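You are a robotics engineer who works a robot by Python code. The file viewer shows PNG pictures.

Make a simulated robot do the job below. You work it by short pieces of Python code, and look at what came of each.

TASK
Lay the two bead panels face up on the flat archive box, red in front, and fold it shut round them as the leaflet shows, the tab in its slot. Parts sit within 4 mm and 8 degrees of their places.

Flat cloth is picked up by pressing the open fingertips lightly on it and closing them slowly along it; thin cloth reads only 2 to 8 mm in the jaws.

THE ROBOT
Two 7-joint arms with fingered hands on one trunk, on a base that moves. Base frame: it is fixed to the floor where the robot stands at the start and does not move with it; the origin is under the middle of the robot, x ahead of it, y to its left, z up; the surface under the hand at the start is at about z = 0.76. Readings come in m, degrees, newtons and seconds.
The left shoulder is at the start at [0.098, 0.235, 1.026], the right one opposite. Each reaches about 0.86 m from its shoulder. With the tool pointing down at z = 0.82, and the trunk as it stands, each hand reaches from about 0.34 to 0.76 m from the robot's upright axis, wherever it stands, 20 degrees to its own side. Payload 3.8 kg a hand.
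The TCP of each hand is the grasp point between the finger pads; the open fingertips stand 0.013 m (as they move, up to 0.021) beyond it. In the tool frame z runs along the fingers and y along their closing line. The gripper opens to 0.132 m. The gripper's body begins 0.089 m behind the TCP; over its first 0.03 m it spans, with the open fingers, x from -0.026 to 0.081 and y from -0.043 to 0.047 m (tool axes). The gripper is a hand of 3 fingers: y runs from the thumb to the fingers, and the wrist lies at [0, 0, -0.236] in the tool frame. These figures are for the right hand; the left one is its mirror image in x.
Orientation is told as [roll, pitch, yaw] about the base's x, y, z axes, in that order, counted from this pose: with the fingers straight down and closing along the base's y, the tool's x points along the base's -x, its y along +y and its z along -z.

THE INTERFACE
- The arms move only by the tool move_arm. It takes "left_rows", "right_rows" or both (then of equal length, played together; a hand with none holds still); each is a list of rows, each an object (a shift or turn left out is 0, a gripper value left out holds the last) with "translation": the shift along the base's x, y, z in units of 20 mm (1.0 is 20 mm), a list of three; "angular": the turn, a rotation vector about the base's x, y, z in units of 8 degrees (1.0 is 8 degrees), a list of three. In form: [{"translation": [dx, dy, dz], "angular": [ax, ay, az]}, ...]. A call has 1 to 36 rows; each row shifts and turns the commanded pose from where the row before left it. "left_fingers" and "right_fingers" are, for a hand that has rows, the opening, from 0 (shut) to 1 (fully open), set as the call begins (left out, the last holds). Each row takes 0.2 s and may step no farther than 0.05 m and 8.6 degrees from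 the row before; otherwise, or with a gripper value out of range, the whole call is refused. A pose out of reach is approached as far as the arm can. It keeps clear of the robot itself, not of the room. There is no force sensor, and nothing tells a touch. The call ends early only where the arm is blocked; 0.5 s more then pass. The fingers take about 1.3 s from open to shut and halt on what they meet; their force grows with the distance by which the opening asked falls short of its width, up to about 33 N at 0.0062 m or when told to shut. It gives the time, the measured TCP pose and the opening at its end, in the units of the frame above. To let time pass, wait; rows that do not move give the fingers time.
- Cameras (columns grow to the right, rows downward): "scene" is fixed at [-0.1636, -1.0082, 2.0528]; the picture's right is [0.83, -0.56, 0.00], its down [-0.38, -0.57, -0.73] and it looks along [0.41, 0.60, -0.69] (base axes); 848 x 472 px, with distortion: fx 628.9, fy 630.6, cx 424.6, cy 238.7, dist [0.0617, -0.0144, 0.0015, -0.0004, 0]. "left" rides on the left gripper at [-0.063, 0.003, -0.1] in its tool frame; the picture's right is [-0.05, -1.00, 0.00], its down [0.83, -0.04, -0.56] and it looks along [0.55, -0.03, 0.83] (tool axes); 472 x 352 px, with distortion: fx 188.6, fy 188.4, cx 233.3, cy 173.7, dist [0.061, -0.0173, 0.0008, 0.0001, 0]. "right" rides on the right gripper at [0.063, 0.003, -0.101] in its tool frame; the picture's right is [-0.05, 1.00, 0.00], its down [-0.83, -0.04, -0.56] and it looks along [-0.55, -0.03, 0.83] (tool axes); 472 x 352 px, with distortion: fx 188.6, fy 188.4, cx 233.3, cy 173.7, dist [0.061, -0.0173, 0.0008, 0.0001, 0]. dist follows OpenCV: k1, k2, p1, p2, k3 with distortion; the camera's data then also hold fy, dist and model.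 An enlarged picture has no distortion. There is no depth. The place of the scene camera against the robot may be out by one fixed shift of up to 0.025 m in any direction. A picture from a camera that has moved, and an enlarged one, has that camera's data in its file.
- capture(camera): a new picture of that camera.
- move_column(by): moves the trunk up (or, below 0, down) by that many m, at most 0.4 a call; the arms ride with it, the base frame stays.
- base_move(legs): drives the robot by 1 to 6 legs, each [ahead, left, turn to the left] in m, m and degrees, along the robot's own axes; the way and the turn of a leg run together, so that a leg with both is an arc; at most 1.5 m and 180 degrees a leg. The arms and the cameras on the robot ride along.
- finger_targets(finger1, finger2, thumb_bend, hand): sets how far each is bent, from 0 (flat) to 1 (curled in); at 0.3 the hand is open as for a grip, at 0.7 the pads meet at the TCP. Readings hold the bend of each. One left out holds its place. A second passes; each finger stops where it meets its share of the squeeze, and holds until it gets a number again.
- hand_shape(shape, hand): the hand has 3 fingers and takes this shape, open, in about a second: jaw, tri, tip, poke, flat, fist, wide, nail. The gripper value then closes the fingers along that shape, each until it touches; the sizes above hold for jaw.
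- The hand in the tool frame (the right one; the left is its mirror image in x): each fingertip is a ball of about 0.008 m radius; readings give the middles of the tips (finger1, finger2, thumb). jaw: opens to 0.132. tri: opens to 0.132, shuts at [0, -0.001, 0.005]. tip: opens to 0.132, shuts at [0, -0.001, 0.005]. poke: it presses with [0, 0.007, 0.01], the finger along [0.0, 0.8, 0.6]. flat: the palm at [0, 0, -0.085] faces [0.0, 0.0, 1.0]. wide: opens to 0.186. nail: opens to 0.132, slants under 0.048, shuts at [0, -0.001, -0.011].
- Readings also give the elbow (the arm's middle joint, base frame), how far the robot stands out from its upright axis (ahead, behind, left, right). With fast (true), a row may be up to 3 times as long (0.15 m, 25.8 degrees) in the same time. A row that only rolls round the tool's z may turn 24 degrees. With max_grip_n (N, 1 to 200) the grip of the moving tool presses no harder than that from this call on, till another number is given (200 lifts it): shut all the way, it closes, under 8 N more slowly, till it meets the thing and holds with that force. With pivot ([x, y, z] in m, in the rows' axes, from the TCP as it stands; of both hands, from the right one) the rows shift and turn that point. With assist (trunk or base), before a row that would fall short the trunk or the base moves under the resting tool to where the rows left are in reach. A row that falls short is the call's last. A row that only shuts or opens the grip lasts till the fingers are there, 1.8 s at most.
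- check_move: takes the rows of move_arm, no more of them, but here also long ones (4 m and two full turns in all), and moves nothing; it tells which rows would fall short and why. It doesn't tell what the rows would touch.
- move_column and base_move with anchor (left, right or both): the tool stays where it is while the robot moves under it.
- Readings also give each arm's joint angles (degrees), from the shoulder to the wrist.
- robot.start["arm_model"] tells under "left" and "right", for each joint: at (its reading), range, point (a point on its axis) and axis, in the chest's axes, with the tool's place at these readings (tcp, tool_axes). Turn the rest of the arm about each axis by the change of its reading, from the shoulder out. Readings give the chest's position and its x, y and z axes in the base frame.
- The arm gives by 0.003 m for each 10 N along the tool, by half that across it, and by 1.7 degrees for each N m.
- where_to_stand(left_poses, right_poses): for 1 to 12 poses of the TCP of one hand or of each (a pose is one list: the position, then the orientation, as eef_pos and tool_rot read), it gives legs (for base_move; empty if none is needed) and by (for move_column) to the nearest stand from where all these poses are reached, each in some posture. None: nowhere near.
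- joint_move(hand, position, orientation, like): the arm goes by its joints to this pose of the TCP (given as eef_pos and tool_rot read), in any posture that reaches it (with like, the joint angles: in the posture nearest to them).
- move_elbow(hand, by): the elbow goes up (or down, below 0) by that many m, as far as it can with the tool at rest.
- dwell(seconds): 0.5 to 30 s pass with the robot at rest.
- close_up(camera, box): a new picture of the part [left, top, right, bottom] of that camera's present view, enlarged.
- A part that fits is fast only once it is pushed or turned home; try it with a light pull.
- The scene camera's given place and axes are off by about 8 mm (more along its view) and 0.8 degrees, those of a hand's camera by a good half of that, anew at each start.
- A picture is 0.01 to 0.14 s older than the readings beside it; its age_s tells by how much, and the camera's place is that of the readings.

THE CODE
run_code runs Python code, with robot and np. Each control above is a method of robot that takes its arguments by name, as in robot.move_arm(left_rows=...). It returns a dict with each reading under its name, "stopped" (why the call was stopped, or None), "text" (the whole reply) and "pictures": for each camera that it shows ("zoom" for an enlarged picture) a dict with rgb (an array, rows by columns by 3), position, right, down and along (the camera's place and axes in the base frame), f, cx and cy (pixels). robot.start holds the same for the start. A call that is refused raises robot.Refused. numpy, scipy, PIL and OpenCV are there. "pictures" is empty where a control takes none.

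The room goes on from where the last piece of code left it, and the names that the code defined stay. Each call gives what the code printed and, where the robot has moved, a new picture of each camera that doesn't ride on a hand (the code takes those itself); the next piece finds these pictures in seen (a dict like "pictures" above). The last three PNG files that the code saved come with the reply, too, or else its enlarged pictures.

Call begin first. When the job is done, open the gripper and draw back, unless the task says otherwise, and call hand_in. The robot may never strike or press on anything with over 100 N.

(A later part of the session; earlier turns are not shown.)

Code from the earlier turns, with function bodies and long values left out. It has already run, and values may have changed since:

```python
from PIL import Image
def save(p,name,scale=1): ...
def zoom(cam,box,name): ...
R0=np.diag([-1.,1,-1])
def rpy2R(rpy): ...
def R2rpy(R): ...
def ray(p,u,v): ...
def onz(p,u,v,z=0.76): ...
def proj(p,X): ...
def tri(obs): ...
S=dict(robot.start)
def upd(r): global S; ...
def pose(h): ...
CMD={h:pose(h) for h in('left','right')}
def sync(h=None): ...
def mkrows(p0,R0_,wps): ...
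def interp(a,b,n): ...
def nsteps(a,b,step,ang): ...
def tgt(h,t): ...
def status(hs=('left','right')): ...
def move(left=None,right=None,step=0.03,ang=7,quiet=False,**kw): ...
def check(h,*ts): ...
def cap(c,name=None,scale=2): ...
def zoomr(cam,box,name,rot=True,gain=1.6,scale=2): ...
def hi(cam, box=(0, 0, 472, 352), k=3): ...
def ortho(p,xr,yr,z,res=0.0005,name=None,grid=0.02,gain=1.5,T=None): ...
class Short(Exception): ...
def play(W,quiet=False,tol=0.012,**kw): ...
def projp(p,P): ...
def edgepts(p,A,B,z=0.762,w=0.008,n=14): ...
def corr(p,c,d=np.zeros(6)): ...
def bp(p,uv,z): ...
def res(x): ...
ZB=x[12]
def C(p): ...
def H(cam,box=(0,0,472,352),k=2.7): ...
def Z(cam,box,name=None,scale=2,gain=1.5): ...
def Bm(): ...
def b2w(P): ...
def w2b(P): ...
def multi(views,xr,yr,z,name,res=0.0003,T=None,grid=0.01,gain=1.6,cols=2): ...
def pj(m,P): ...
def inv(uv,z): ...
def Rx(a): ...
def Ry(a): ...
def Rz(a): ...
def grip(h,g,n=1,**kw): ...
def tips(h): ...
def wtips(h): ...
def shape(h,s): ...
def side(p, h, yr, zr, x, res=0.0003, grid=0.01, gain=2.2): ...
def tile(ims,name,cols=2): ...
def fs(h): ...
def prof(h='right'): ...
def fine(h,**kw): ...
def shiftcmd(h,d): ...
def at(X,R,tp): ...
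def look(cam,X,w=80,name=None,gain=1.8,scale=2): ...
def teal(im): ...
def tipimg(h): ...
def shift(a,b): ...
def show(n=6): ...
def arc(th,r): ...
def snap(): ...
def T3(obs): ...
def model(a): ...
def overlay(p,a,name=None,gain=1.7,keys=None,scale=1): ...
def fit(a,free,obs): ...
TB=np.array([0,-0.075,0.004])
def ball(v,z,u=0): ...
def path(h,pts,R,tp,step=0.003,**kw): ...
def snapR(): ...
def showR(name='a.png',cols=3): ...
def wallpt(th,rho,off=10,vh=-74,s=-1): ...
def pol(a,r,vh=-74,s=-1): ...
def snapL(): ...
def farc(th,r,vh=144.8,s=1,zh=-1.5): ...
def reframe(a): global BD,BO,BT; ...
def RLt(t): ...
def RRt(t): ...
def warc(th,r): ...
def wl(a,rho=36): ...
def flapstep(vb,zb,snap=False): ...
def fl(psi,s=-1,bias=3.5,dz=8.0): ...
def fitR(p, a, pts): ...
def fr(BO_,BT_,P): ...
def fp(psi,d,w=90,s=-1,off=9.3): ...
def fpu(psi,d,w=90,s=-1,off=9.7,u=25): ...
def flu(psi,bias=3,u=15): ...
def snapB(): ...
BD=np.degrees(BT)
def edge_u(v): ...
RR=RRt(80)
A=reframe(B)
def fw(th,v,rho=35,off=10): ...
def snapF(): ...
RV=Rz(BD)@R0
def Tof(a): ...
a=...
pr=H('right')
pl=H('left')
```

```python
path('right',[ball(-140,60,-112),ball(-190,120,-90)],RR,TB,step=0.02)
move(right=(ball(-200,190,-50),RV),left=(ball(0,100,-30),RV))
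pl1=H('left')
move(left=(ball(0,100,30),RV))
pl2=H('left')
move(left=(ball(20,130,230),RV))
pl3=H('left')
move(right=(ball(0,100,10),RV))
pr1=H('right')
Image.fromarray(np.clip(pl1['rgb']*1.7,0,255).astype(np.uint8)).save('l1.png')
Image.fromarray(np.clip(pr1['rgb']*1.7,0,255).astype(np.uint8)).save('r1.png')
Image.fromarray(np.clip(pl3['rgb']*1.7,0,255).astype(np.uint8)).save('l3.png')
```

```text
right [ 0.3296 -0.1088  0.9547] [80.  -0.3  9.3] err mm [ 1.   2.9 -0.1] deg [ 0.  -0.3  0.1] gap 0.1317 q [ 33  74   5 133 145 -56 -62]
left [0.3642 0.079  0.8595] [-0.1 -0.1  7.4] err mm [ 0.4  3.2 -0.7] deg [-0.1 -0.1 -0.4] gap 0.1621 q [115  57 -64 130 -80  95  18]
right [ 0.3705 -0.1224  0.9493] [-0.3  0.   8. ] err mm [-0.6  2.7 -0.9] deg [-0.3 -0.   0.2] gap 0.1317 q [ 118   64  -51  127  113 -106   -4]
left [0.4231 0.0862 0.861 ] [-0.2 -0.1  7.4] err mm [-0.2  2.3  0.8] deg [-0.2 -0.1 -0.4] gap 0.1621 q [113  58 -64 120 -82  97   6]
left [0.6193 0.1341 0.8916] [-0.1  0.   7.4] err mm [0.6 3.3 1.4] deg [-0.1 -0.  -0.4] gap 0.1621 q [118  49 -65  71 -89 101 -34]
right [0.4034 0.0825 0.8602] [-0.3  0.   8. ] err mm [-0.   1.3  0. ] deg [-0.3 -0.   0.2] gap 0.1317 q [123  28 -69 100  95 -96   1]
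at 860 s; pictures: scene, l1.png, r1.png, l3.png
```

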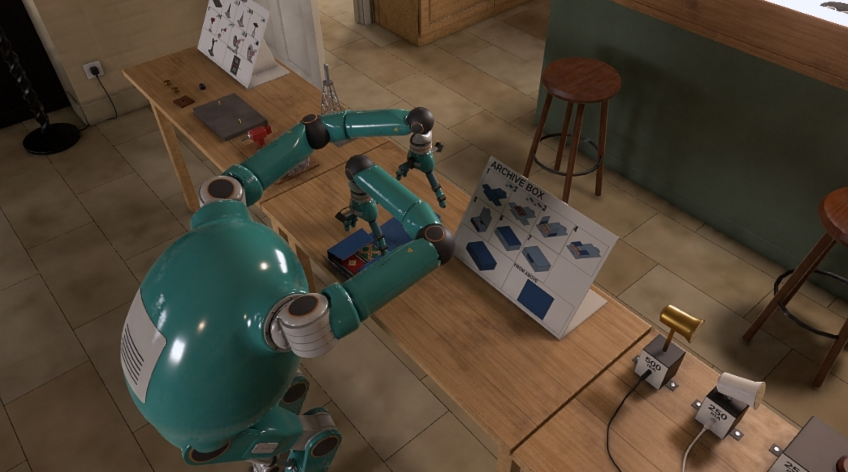

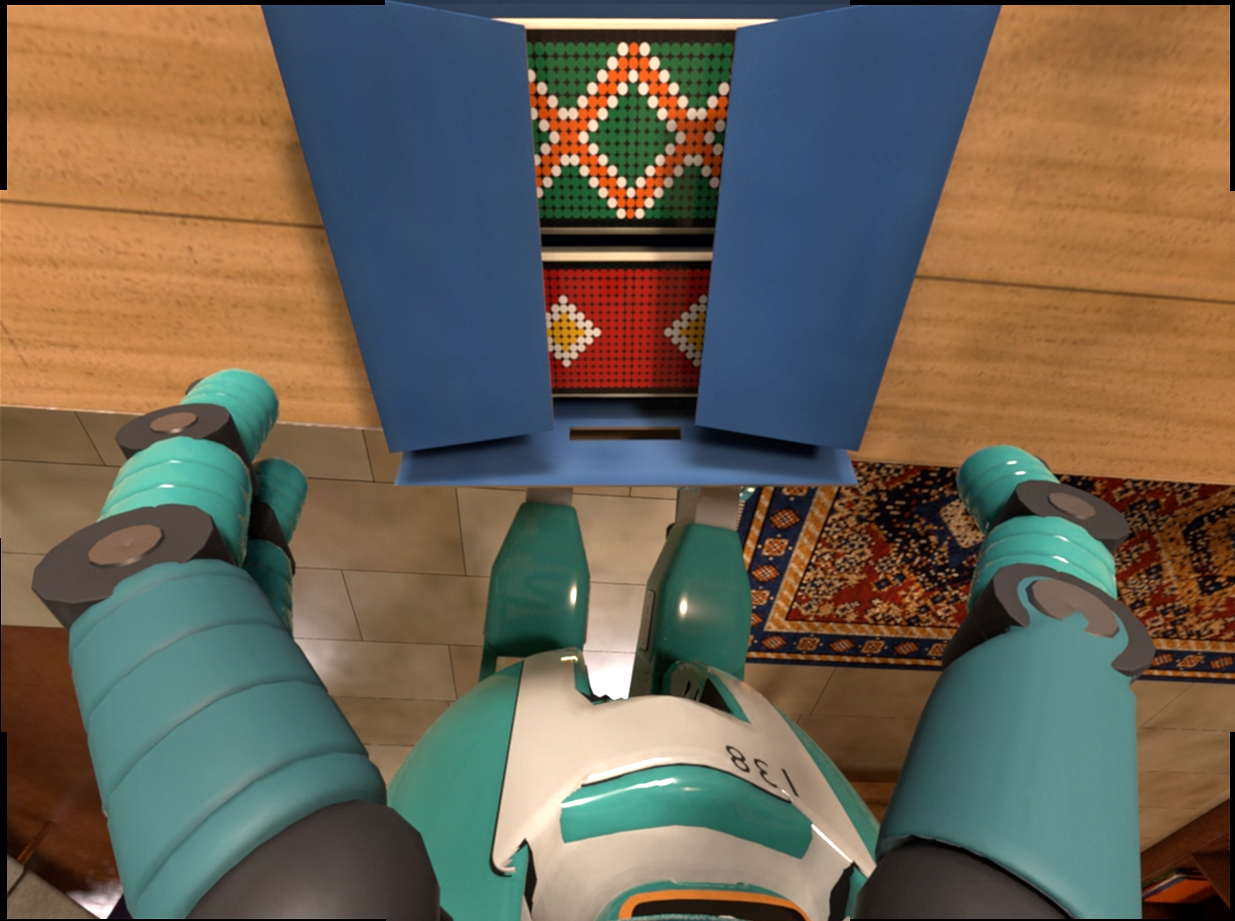

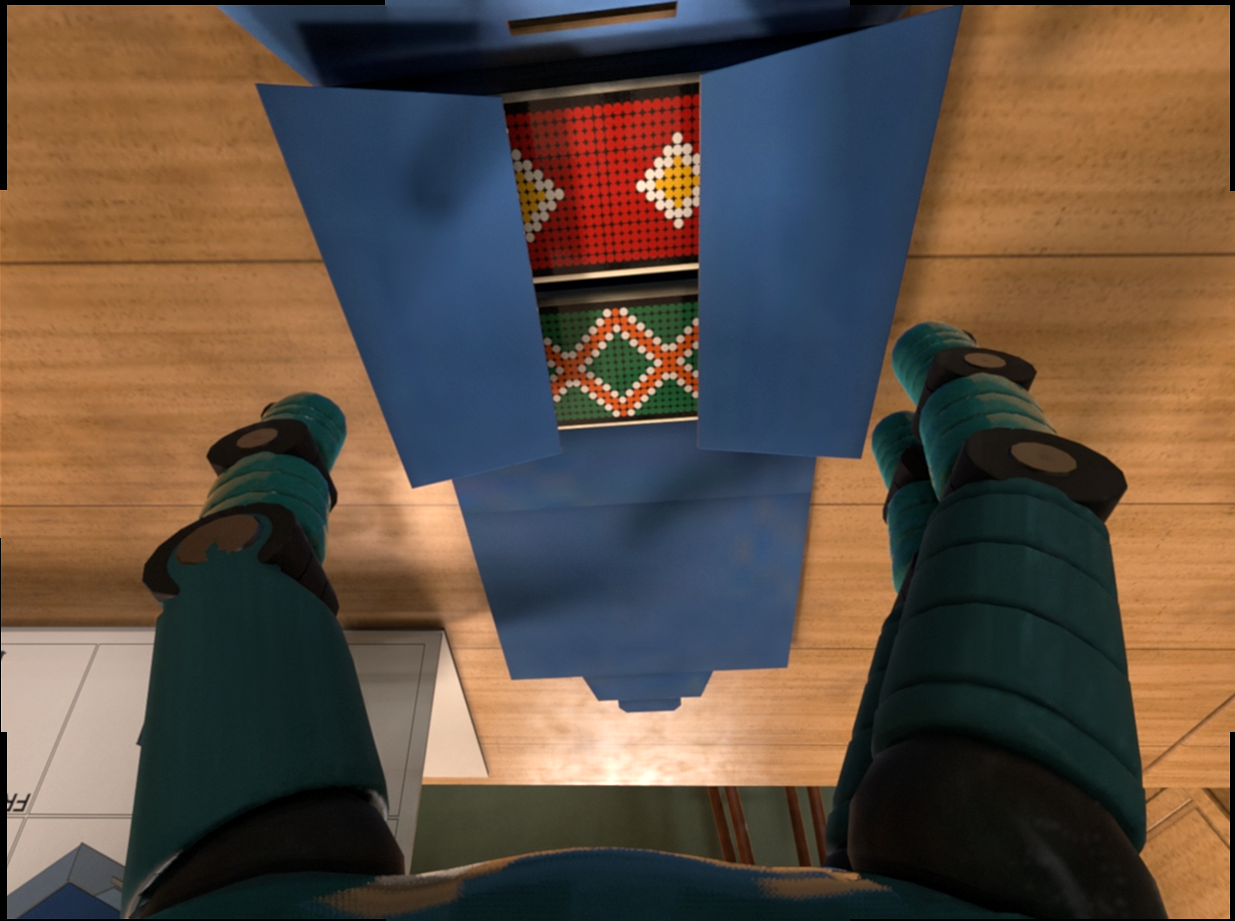

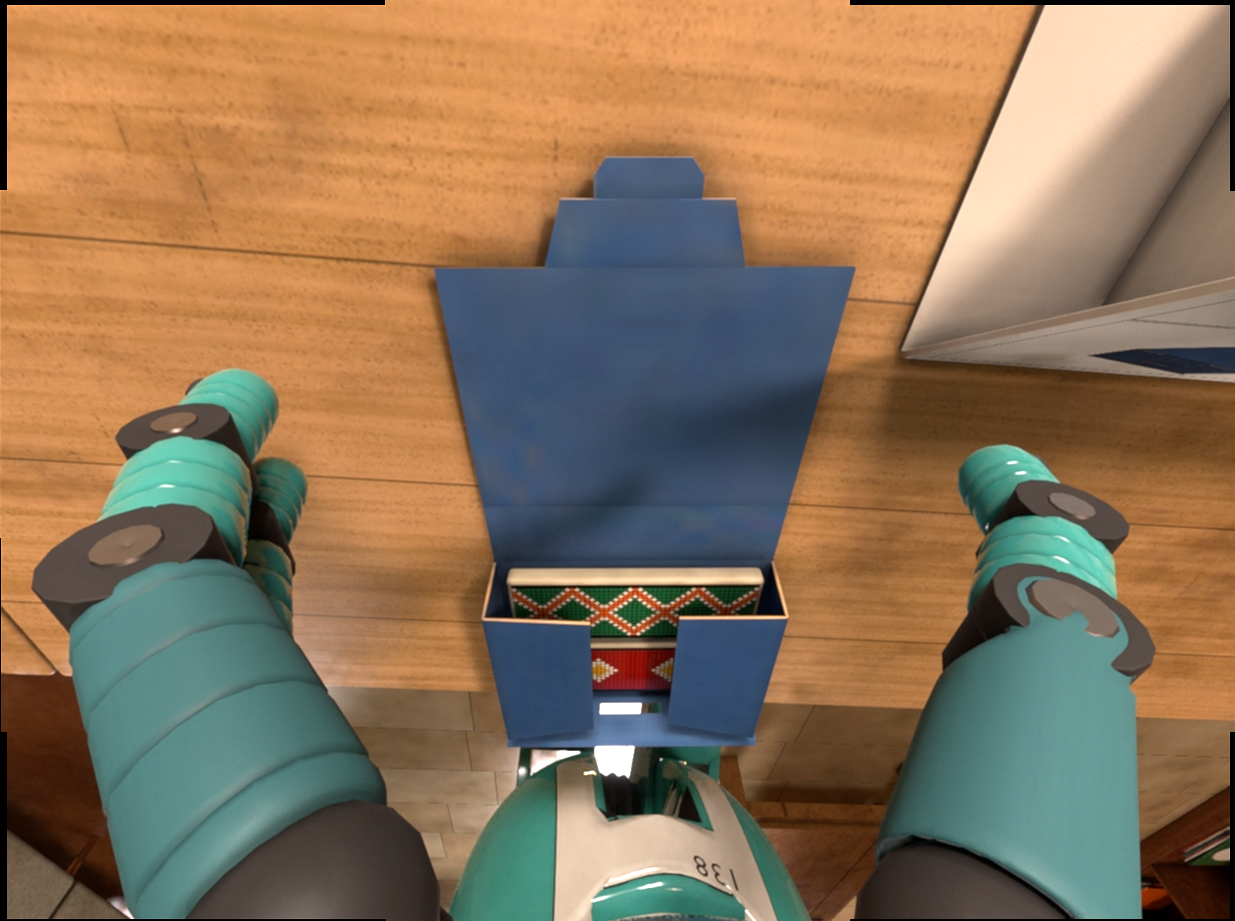

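```python
a0=dict(A,F=67)
a1=fit(a0,['du','dv','yaw','Lw','Rw','Lf','Rf','F'],[(pl1,'Lw',3,(390,451)),(pl1,'Rw',3,(859,449)),(pl1,'Lf',3,(553,430)),(pl1,'Rf',3,(697,425)),(pl1,'Lf',2,(525,27)),(pl1,'Rf',2,(737,28)),(pl1,'F',3,(395,485)),(pl1,'F',2,(858,485)),(pl1,'slot',0,(571,428)),(pl1,'slot',1,(680,428))])
a2=fit(a0,['du','dv','yaw','Lw','Rw','Lf','Rf'],[(pr1,'Rw',3,(257,84)),(pr1,'Rw',2,(413,488)),(pr1,'Rf',3,(501,97)),(pr1,'Rf',2,(562,454)),(pr1,'Lf',3,(702,74)),(pr1,'Lf',2,(699,448)),(pr1,'Lw',2,(861,458)),(pr1,'lid',2,(512,679)),(pr1,'lid',3,(787,667))])
a3=fit(a0,['du','dv','yaw','Lw','Rw','Lf','Rf','F'],[(pl3,'lid',3,(435,268)),(pl3,'lid',2,(854,267)),(pl3,'Lw',1,(495,564)),(pl3,'Rw',1,(773,563)),(pl3,'Lw',2,(484,618)),(pl3,'Rw',2,(787,617)),(pl3,'Lf',2,(590,624)),(pl3,'Rf',2,(679,618)),(pl3,'F',3,(507,746)),(pl3,'F',2,(756,744))])
ims=[]
for p,aa in((pl1,a1),(pr1,a2)):
    ortho(p,(-0.075,0.075),(-0.06,0.06),ZB+0.0135,res=0.0002,name='t.png',T=Tof(aa),grid=0.01,gain=1.6); ims.append(np.array(Image.open('t.png')))
Image.fromarray(np.hstack(ims)).save('t.png')
ortho(pl3,(0.03,0.30),(-0.15,0.12),ZB,res=0.0003,name='o3.png',T=Tof(a3),grid=0.01,gain=1.6)
```

```text
{'du': -0.5, 'dv': 1.9, 'yaw': 2.9, 'Rw': 94.0, 'Rf': 91.3, 'Lw': 91.4, 'Lf': 91.1, 'F': 68.4} res [ 1  1 -1  2  1 -1 -1  0 -1 -1  1  0 -1  1  1  0 -1  0  1  0]
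{'du': 2.9, 'dv': 4.8, 'yaw': 2.8, 'Rw': 92.9, 'Rf': 91.1, 'Lw': 91.8, 'Lf': 89.9, 'F': 67} res [  1   1   0  -1  -1   2  -1   0   1   3   0   0  -1  -1   3 -16  -4 -16]
{'du': -0.2, 'dv': 1.1, 'yaw': 2.8, 'Rw': 94.6, 'Rf': 92.3, 'Lw': 91.8, 'Lf': 91.4, 'F': 76.0} res [ 8 -3 -8 -2  1 -1  0 -1  0  2  0  2  0  0  0  0 -2  1  2  2]
at 860 s; pictures: t.png, o3.png
```

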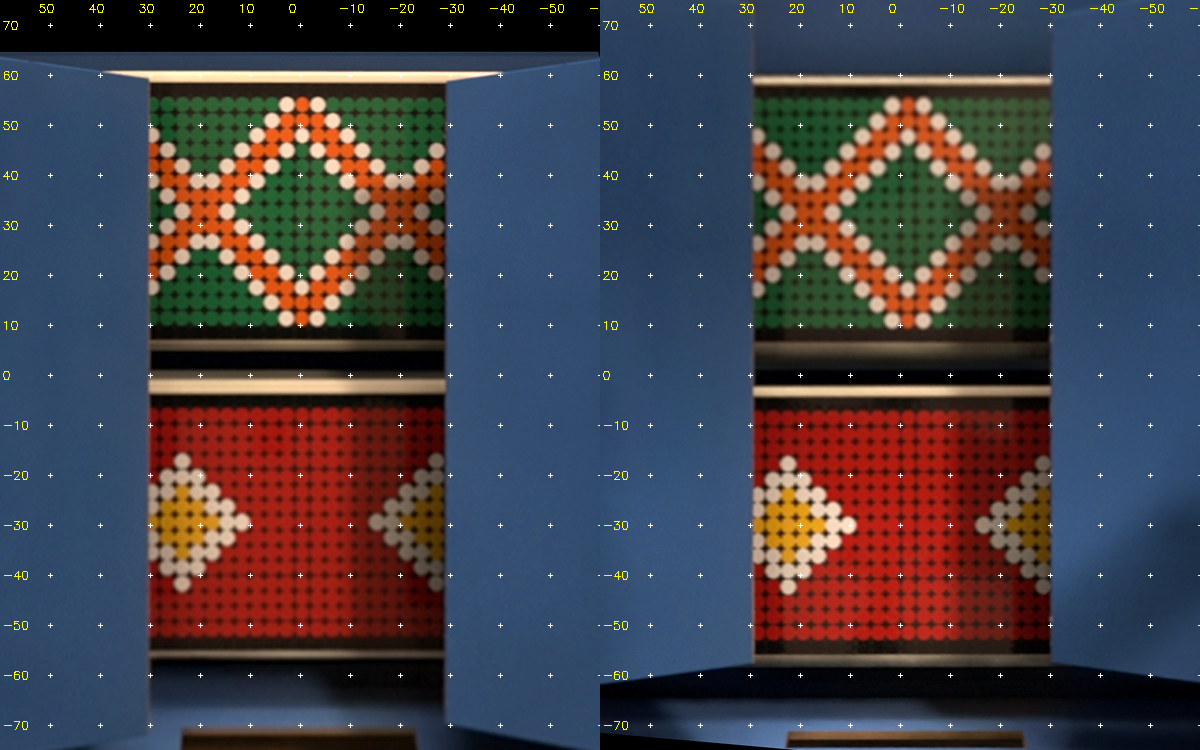

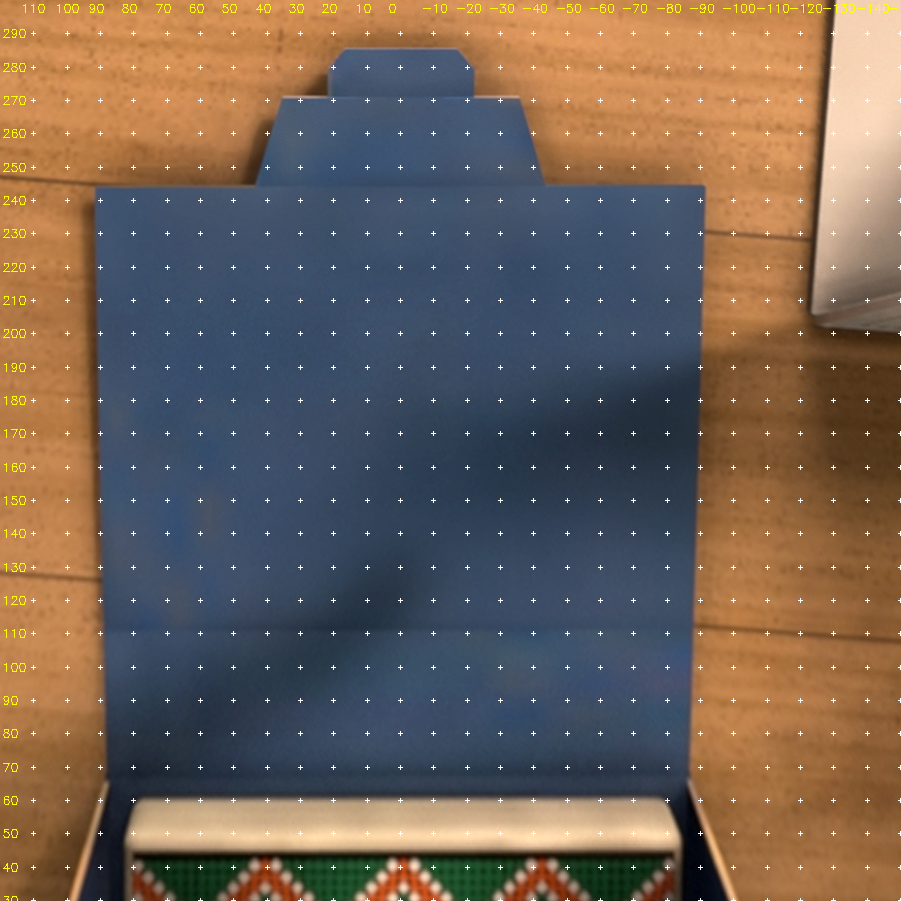

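```python
o2=[(pr1,'Rw',3,(257,84)),(pr1,'Rw',2,(413,488)),(pr1,'Rf',3,(501,97)),(pr1,'Rf',2,(562,454)),(pr1,'Lf',3,(702,74)),(pr1,'Lf',2,(699,448)),(pr1,'Lw',2,(861,458)),(pr1,'lid',2,(512,679)),(pr1,'lid',3,(787,667)),(pr1,'lip',2,(599,700)),(pr1,'lip',3,(700,696)),(pr1,'lid',1,(461,513)),(pr1,'lid',0,(811,492))]
a2=fit(dict(a0,B=2,lid=0),['du','dv','yaw','Lw','Rw','Lf','Rf','B','lid'],o2)
o3=[(pl3,'lid',3,(435,268)),(pl3,'lid',2,(854,267)),(pl3,'Lw',1,(495,564)),(pl3,'Rw',1,(773,563)),(pl3,'Lw',2,(484,618)),(pl3,'Rw',2,(787,617)),(pl3,'Lf',2,(590,624)),(pl3,'Rf',2,(679,618)),(pl3,'lip',3,(561,199)),(pl3,'lip',2,(736,198)),(pl3,'lip',0,(546,267)),(pl3,'lip',1,(745,266))]
a3=fit(dict(a0,B=2,lid=0),['du','dv','yaw','Lw','Rw','Lf','Rf','B','lid'],o3)
for l,r in(((435,268),(787,667)),((854,267),(512,679)),((561,199),(700,696)),((736,198),(599,700))):
    X=tri([(pl3,l),(pr1,r)]) if True else None
    print(X)
ps=look('scene',ball(0,0,220),w=110,name='s.png',gain=2)
```

```text
{'du': 2.6, 'dv': 3.9, 'yaw': 2.9, 'Rw': 94.2, 'Rf': 89.5, 'Lw': 90.8, 'Lf': 90.4, 'F': 67, 'B': 5.4, 'lid': -2.2} res [ 1  0  1 -2 -1  1  0  0  1  1  0  0 -1 -2 -1  0  0 -1  0  0  0  0  0  1
  1 -1]
{'du': 1.2, 'dv': 1.2, 'yaw': 2.9, 'Rw': 94.8, 'Rf': 91.0, 'Lw': 91.9, 'Lf': 90.2, 'F': 67, 'B': 1.7, 'lid': 1.6} res [ 1  0  1  0  0 -2  0 -2  0  0  0  0  1  0  0  0  0  0 -1  1  0  0  0  1]
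Traceback (most recent call last):
  File "code123", line 7, in <module>
    X=tri([(pl3,l),(pr1,r)]) if True else None
      ~~~^^^^^^^^^^^^^^^^^^^
  File "code3", line 24, in tri
    for p,u,v in obs:
        ^^^^^
ValueError: not enough values to unpack (expected 3, got 2)
at 860 s; pictures: none, as the robot has not moved
```

```python
A=reframe(dict(du=1.0,dv=2.3,yaw=2.9,Rw=94,Rf=91,Lw=91.5,Lf=90.5,F=68,B=3,lid=0))
RV=Rz(BD)@R0
move(right=(ball(-170,150,-30),RV))
for s in ('jaw','tip','tri'):
    shape('left',s); print(s,S['left_fingertips'],S['left_finger_gap'],S['left_bend'])
    grip('left',0.58,5); print(s,S['left_fingertips'],S['left_finger_gap'],S['left_bend'])
    cap('left','l_'+s+'.png',2)
    grip('left',1.0,3)
shape('left','jaw')
```

```text
frame [0.3942 0.0822] 10.6773610674549 moved [-27.4441  12.926 ] 4.399999999999999
right [ 0.3964 -0.0867  0.9092] [ 0.2  0.1 10.8] err mm [ 0.2  3.7 -1. ] deg [0.2 0.1 0.1] gap 0.1317 q [ 118   59  -59  123  106 -101   -8]
jaw [[-0.0114, 0.0748, 0.0052], [0.0117, 0.0732, 0.0055], [-0.0003, -0.0756, 0.0041]] 0.132 [0.29, 0.3, 0.25]
jaw [[-0.0126, 0.0463, 0.0053], [0.012, 0.0448, 0.0058], [-0.0001, -0.0483, 0.004]] 0.0765 [0.47, 0.47, 0.47]
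tip [[-0.0122, 0.0742, 0.005], [0.0118, 0.074, 0.0044], [0.0003, -0.0744, 0.0046]] 0.1316 [0.3, 0.3, 0.3]
tip [[-0.0123, 0.0463, 0.0055], [0.0126, 0.0464, 0.0053], [-0.0004, -0.0472, 0.004]] 0.0765 [0.47, 0.47, 0.47]
tri [[-0.011, 0.0736, 0.0045], [0.0124, 0.0745, 0.0043], [0.0, -0.0754, 0.0048]] 0.1304 [0.3, 0.3, 0.31]
tri [[-0.0125, 0.0456, 0.0044], [0.0117, 0.0457, 0.0054], [0.0004, -0.0468, 0.0055]] 0.0764 [0.47, 0.47, 0.48]
at 877 s; pictures: scene, l_jaw.png, l_tip.png, l_tri.png
```

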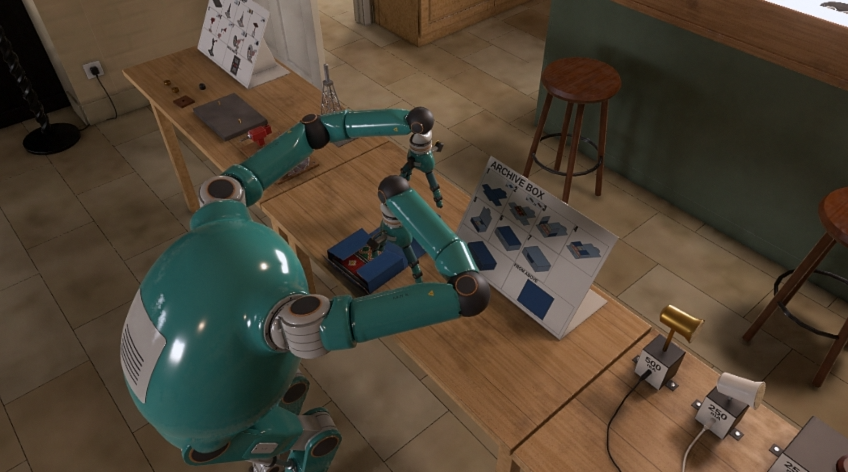

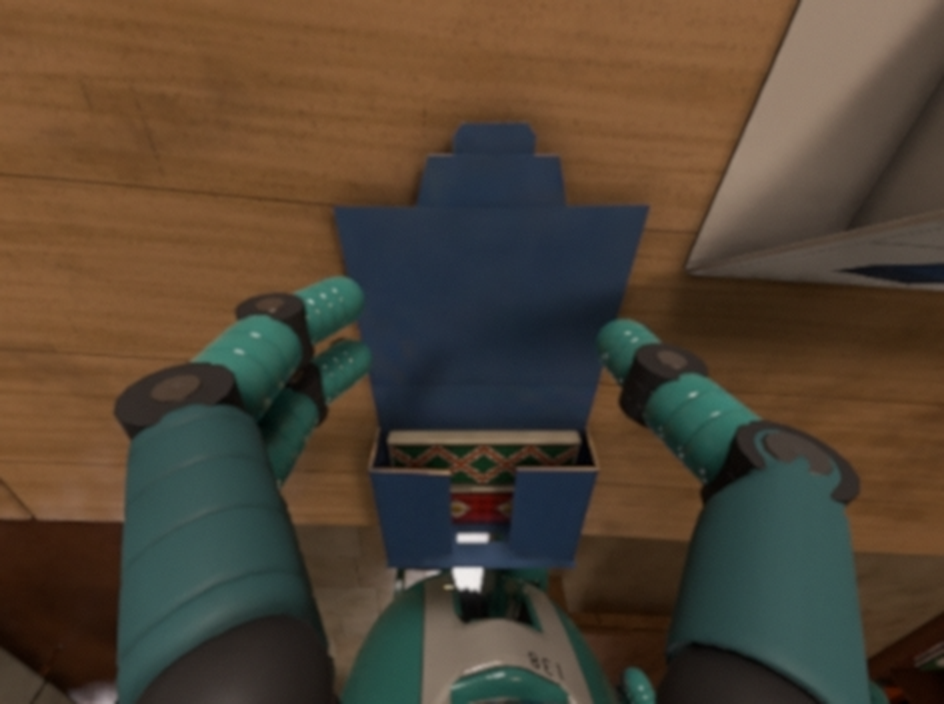

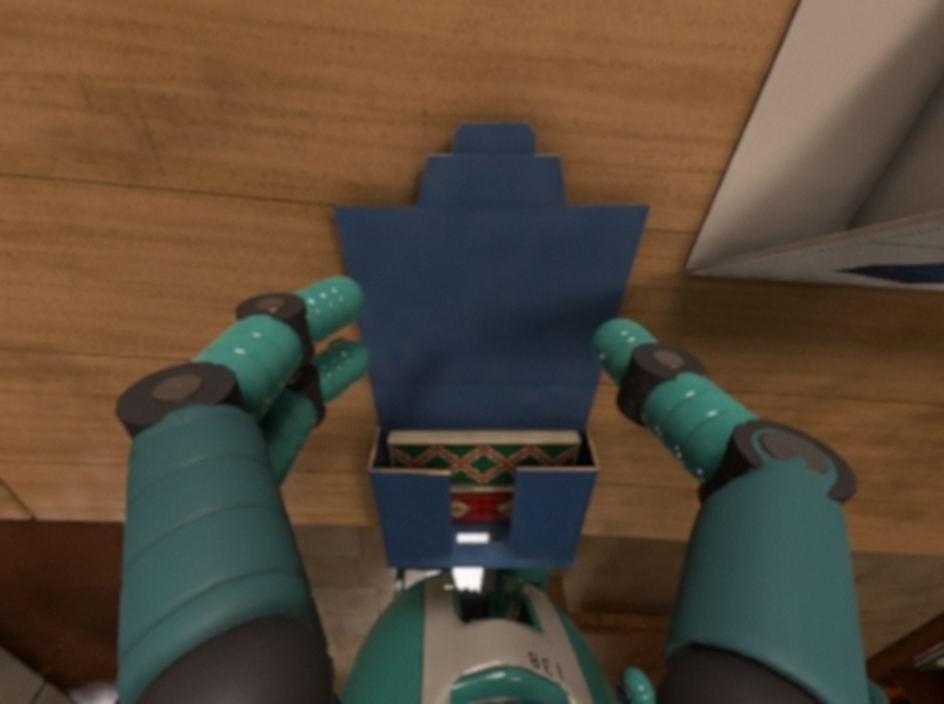

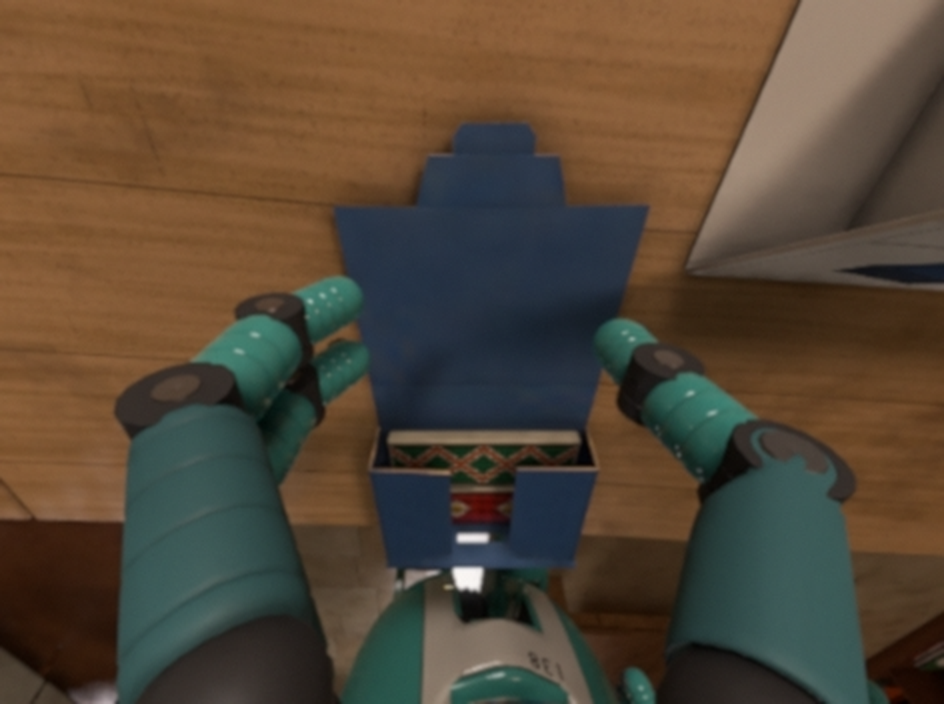

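```python
shape('left','wide')
move(left=(ball(0,25,220),RV),step=0.015)
pl=H('left'); overlay(pl,A,'l.png')
def lidpose(B,L,s,off=0):
    b,t=np.radians(B),np.radians(B+L)
    u=65.5+46*np.cos(b)+s*np.cos(t)-off*np.sin(t); z=46*np.sin(b)+s*np.sin(t)+off*np.cos(t)
    return u,z
def RP(p): return Rz(BD)@Ry(-p)@R0   # pitched so that the fingers point towards +u
print(RP(60)[:,2])
ts=[]
for B,L in ((3,0),(20,15),(40,18),(60,20)):
    u,z=lidpose(B,L,108); ts.append(at(ball(0,z,u),RP(B+L-3),[0,0,-0.009]))
check('left',*ts)
ps=look('scene',ball(0,20,200),w=160,name='s.png',gain=1.5)
```

```text
left [0.6105 0.1255 0.7849] [ 0.2 -0.2 10.4] err mm [ 0.1  2.5 -0.3] deg [ 0.2 -0.2 -0.3] gap 0.1855 q [108  48 -67  76 -95  92 -28]
[ 0.851   0.1605 -0.5   ]
every row is in reach
left fingertips at the last pose, as now bent (base frame): [[0.48, 0.205, 0.92], [0.475, 0.204, 0.896], [0.512, 0.004, 0.908]]
at 880 s; pictures: scene, l.png, s.png
```

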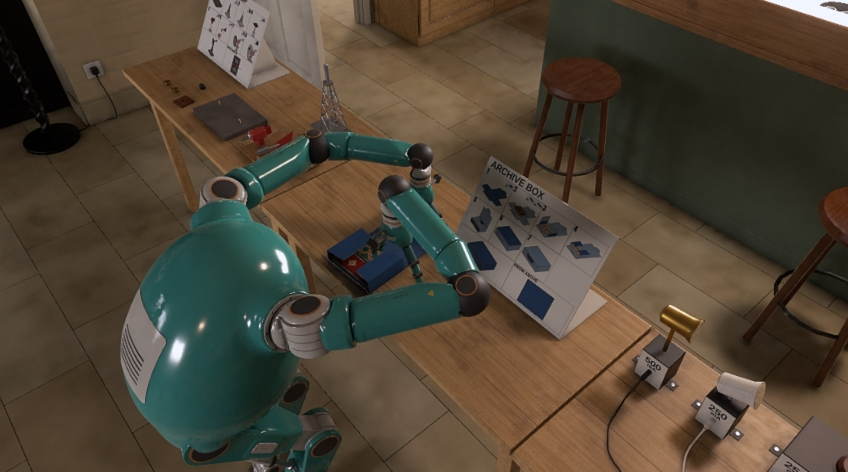

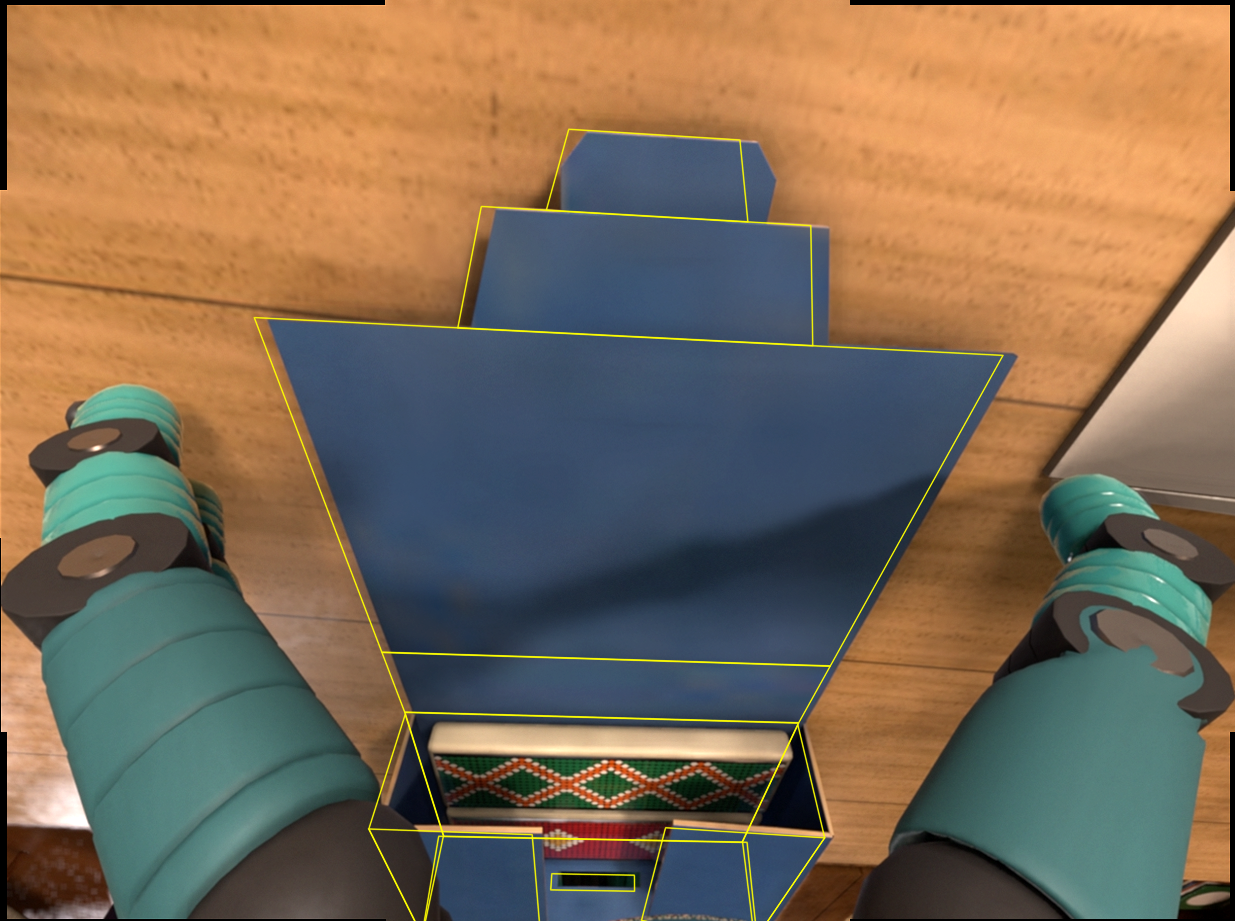

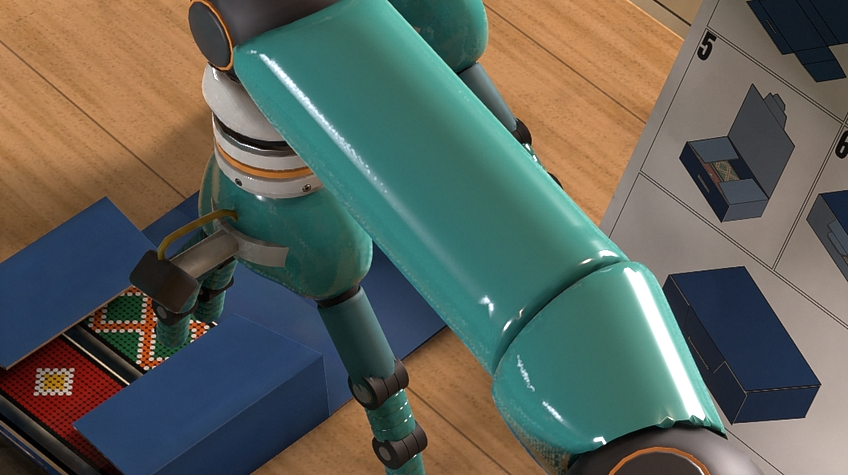

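```python
move(right=(ball(-230,170,-10),RV))
move(right=(ball(-170,120,40),RRt(75)))
move(left=(ball(-4,15,220),RV),step=0.005)
move(left=(ball(-4,0.5,220),RV),step=0.003)
print(np.round(w2b(wtips('left'))*1000-[0,0,760.2],1).tolist())
pl=H('left'); overlay(pl,A,'l.png')
pr=H('right'); overlay(pr,A,'r.png')
ps=look('scene',ball(0,20,200),w=130,name='s.png',gain=1.5)
```

```text
right [ 0.4274 -0.1426  0.9297] [ 0.2  0.2 10.7] err mm [ 0.4  3.  -0.5] deg [0.2 0.2 0. ] gap 0.1317 q [ 116   67  -55  118  107 -104  -20]
right [ 0.466  -0.0767  0.8803] [75.1 -0.2 10.4] err mm [1.  0.7 0.1] deg [ 0.1 -0.2 -0.3] gap 0.1317 q [ 66  67 -33 104 141 -60 -73]
left [0.6112 0.121  0.7742] [ 0.2 -0.2 10.4] err mm [ 0.1  1.9 -1. ] deg [ 0.2 -0.2 -0.3] gap 0.1855 q [108  47 -67  76 -95  92 -28]
left [0.6123 0.12   0.7606] [ 0.1 -0.2 10.4] err mm [ 1.2  0.9 -0.1] deg [ 0.1 -0.2 -0.3] gap 0.1855 q [107  47 -68  75 -96  90 -28]
[[233.9, 98.6, 13.5], [209.7, 98.2, 13.8], [221.1, -104.1, 15.7]]
at 886 s; pictures: scene, l.png, r.png, s.png
```

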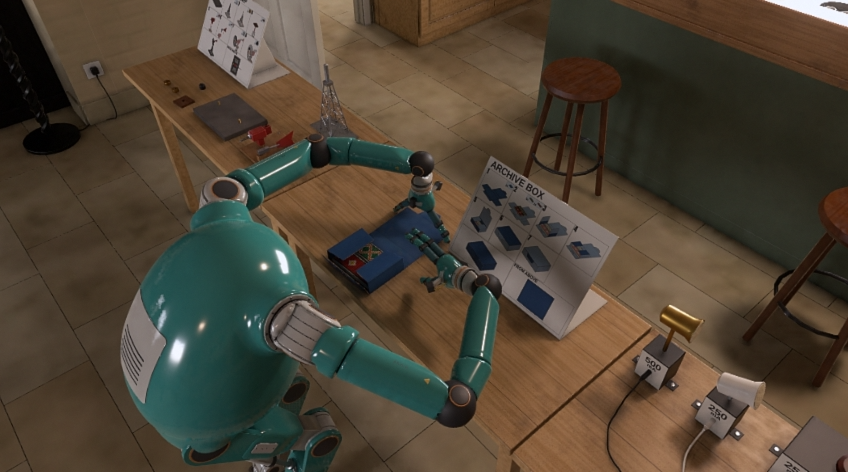

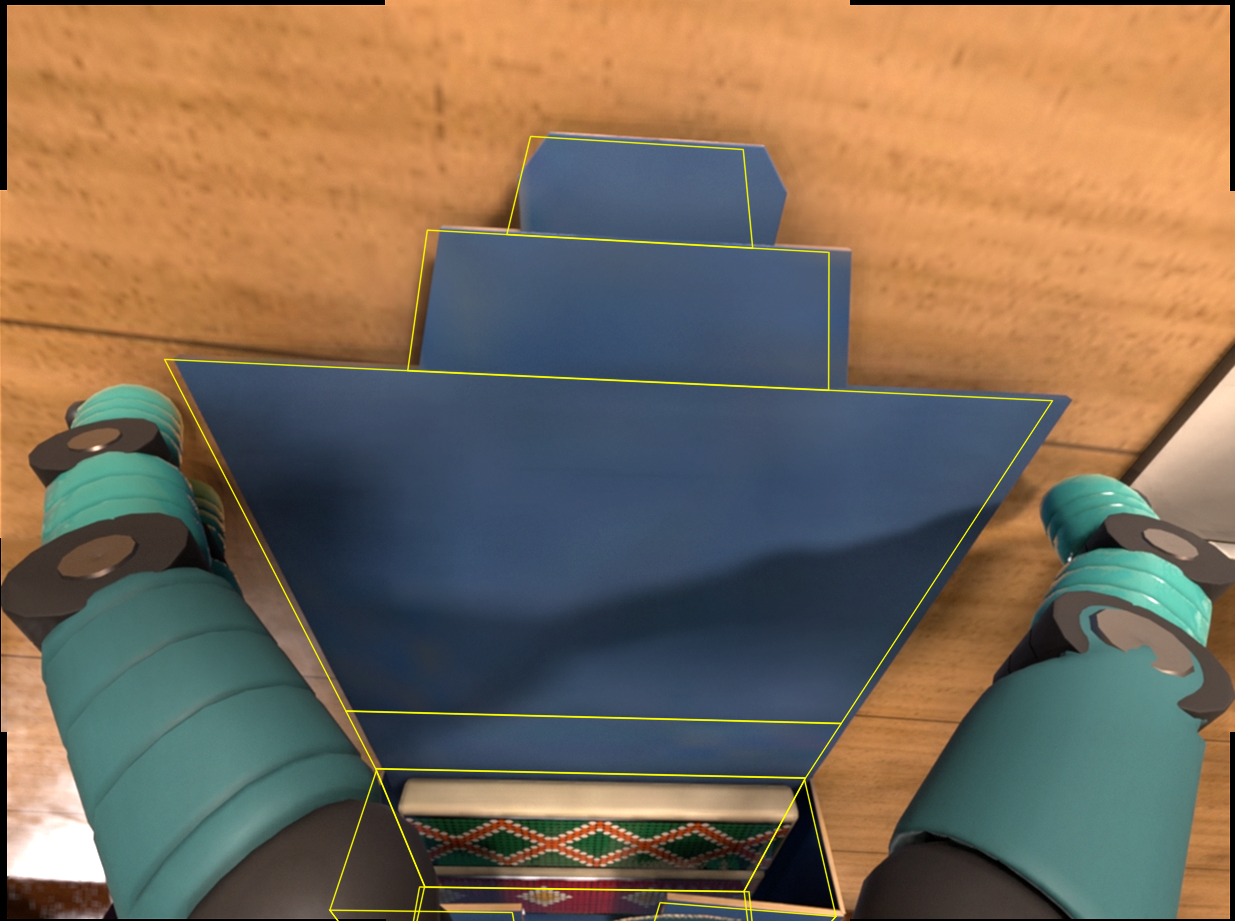

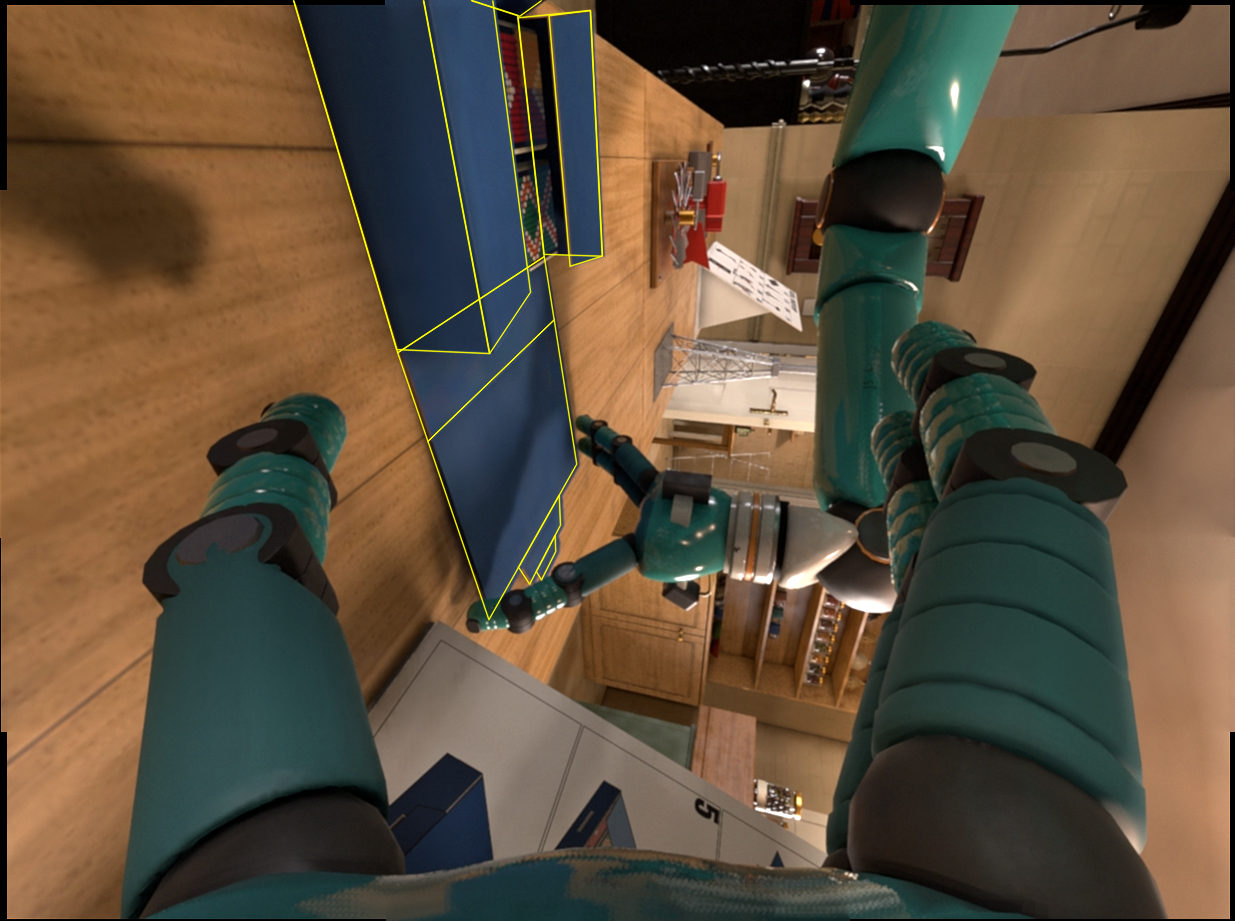

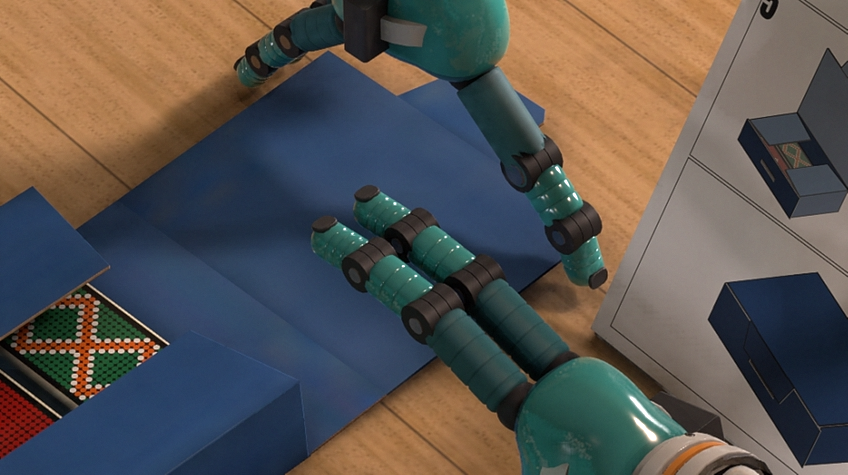

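```python
move(left=(ball(-4,-0.5,220),RV),step=0.003)
grip('left',0.88,8,max_grip_n=7)
print(S['left_finger_gap'],S['left_bend'],S['left_fingertips'])
print(np.round(w2b(wtips('left'))*1000-[0,0,760.2],1).tolist())
upd(robot.dwell(seconds=1))
print(S['left_finger_gap'],S['left_bend'],S['left_fingertips'])
pl=H('left'); overlay(pl,A,'l.png')
pz=look('right',ball(-90,8,220),w=80,name='r.png',gain=2)
```

```text
left [0.6103 0.1216 0.7602] [ 0.1 -0.2 10.4] err mm [-0.8  2.5  0.5] deg [ 0.1 -0.2 -0.3] gap 0.1855 q [107  47 -68  75 -96  90 -28]
0.1676 [0.13, 0.13, 0.04] [[-0.0117, 0.0919, -0.0058], [0.0119, 0.0925, -0.0061], [0.0006, -0.0917, -0.0064]]
[[233.5, 89.3, 7.1], [209.9, 90.0, 7.3], [220.3, -94.3, 7.3]]
0.1667 [0.13, 0.14, 0.05] [[-0.0117, 0.0919, -0.0058], [0.0115, 0.0913, -0.0061], [-0.0005, -0.0912, -0.0057]]
at 890 s; pictures: scene, l.png, r.png
```

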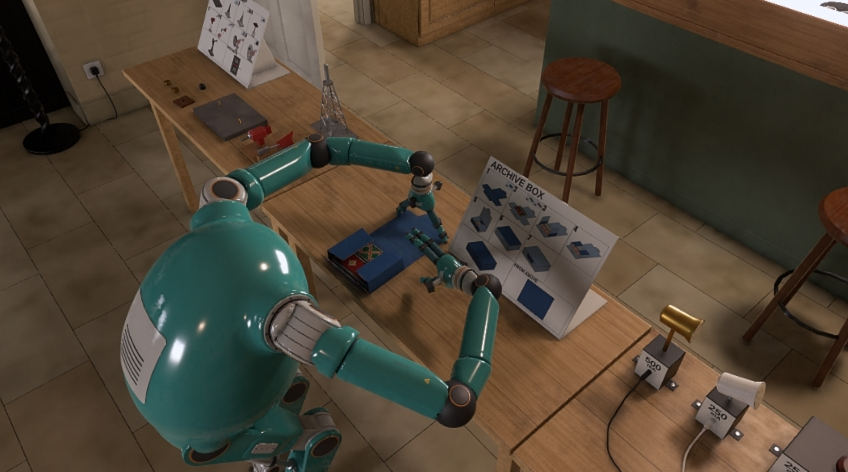

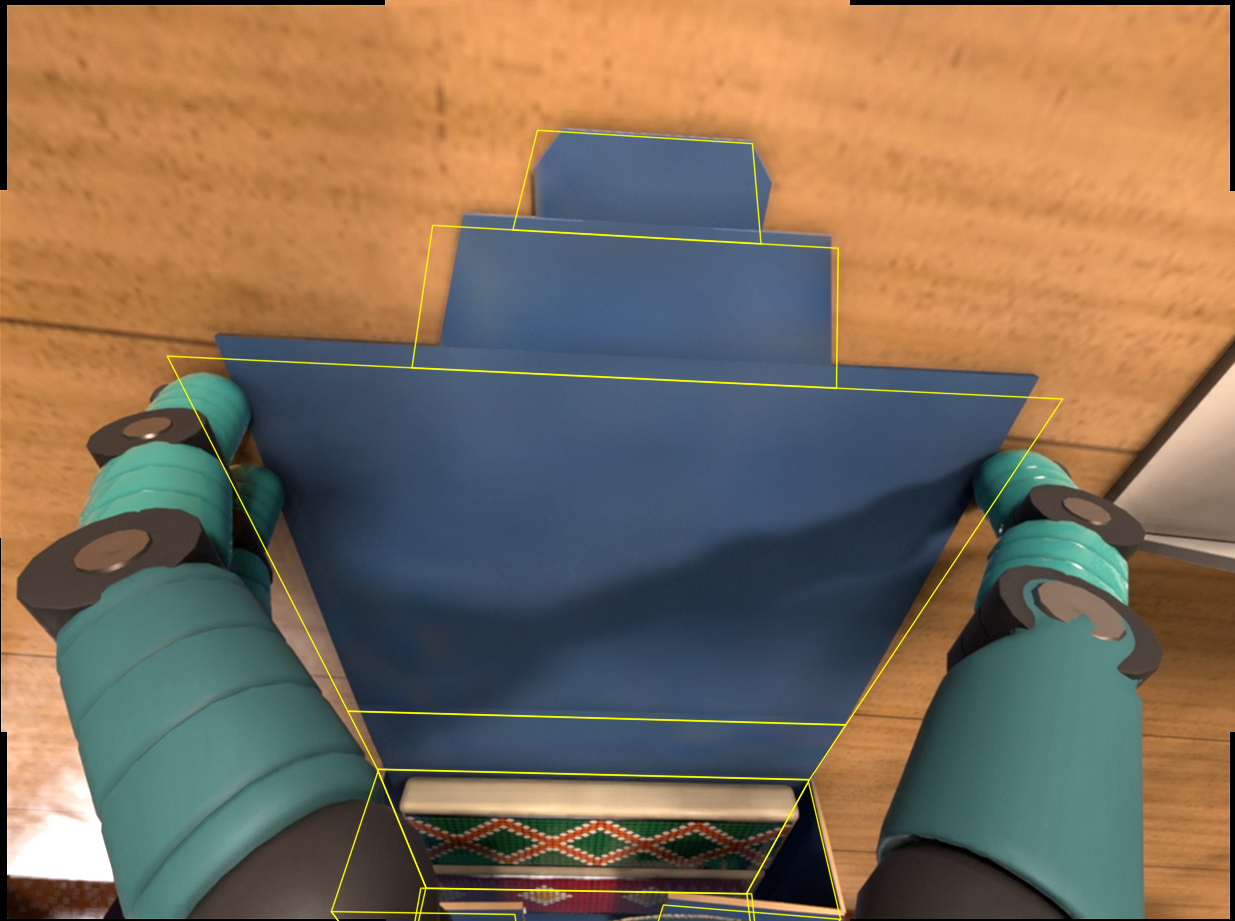

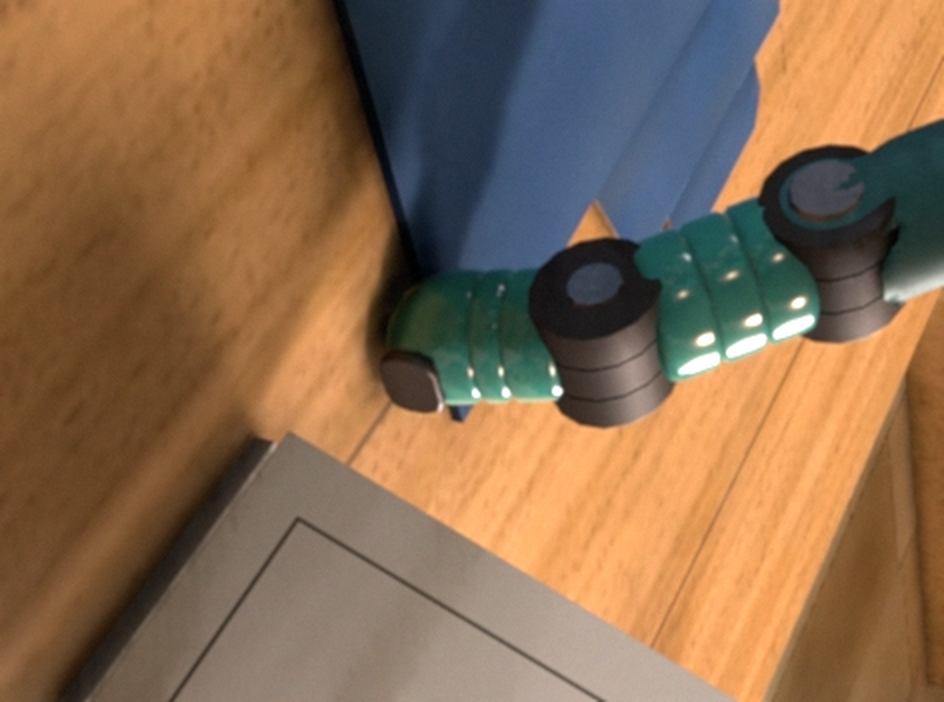

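```python
grip('left',1.0,5)
print(S['left_finger_gap'],S['left_bend'],S['left_fingertips'])
pl=H('left'); overlay(pl,A,'l.png')
pz=look('right',ball(-90,8,220),w=80,name='r.png',gain=2)
```

```text
0.1858 [0.01, 0.02, 0.0] [[-0.0123, 0.1025, -0.0124], [0.0116, 0.1013, -0.0124], [0.0003, -0.1016, -0.0159]]
at 892 s; pictures: scene, l.png, r.png
```

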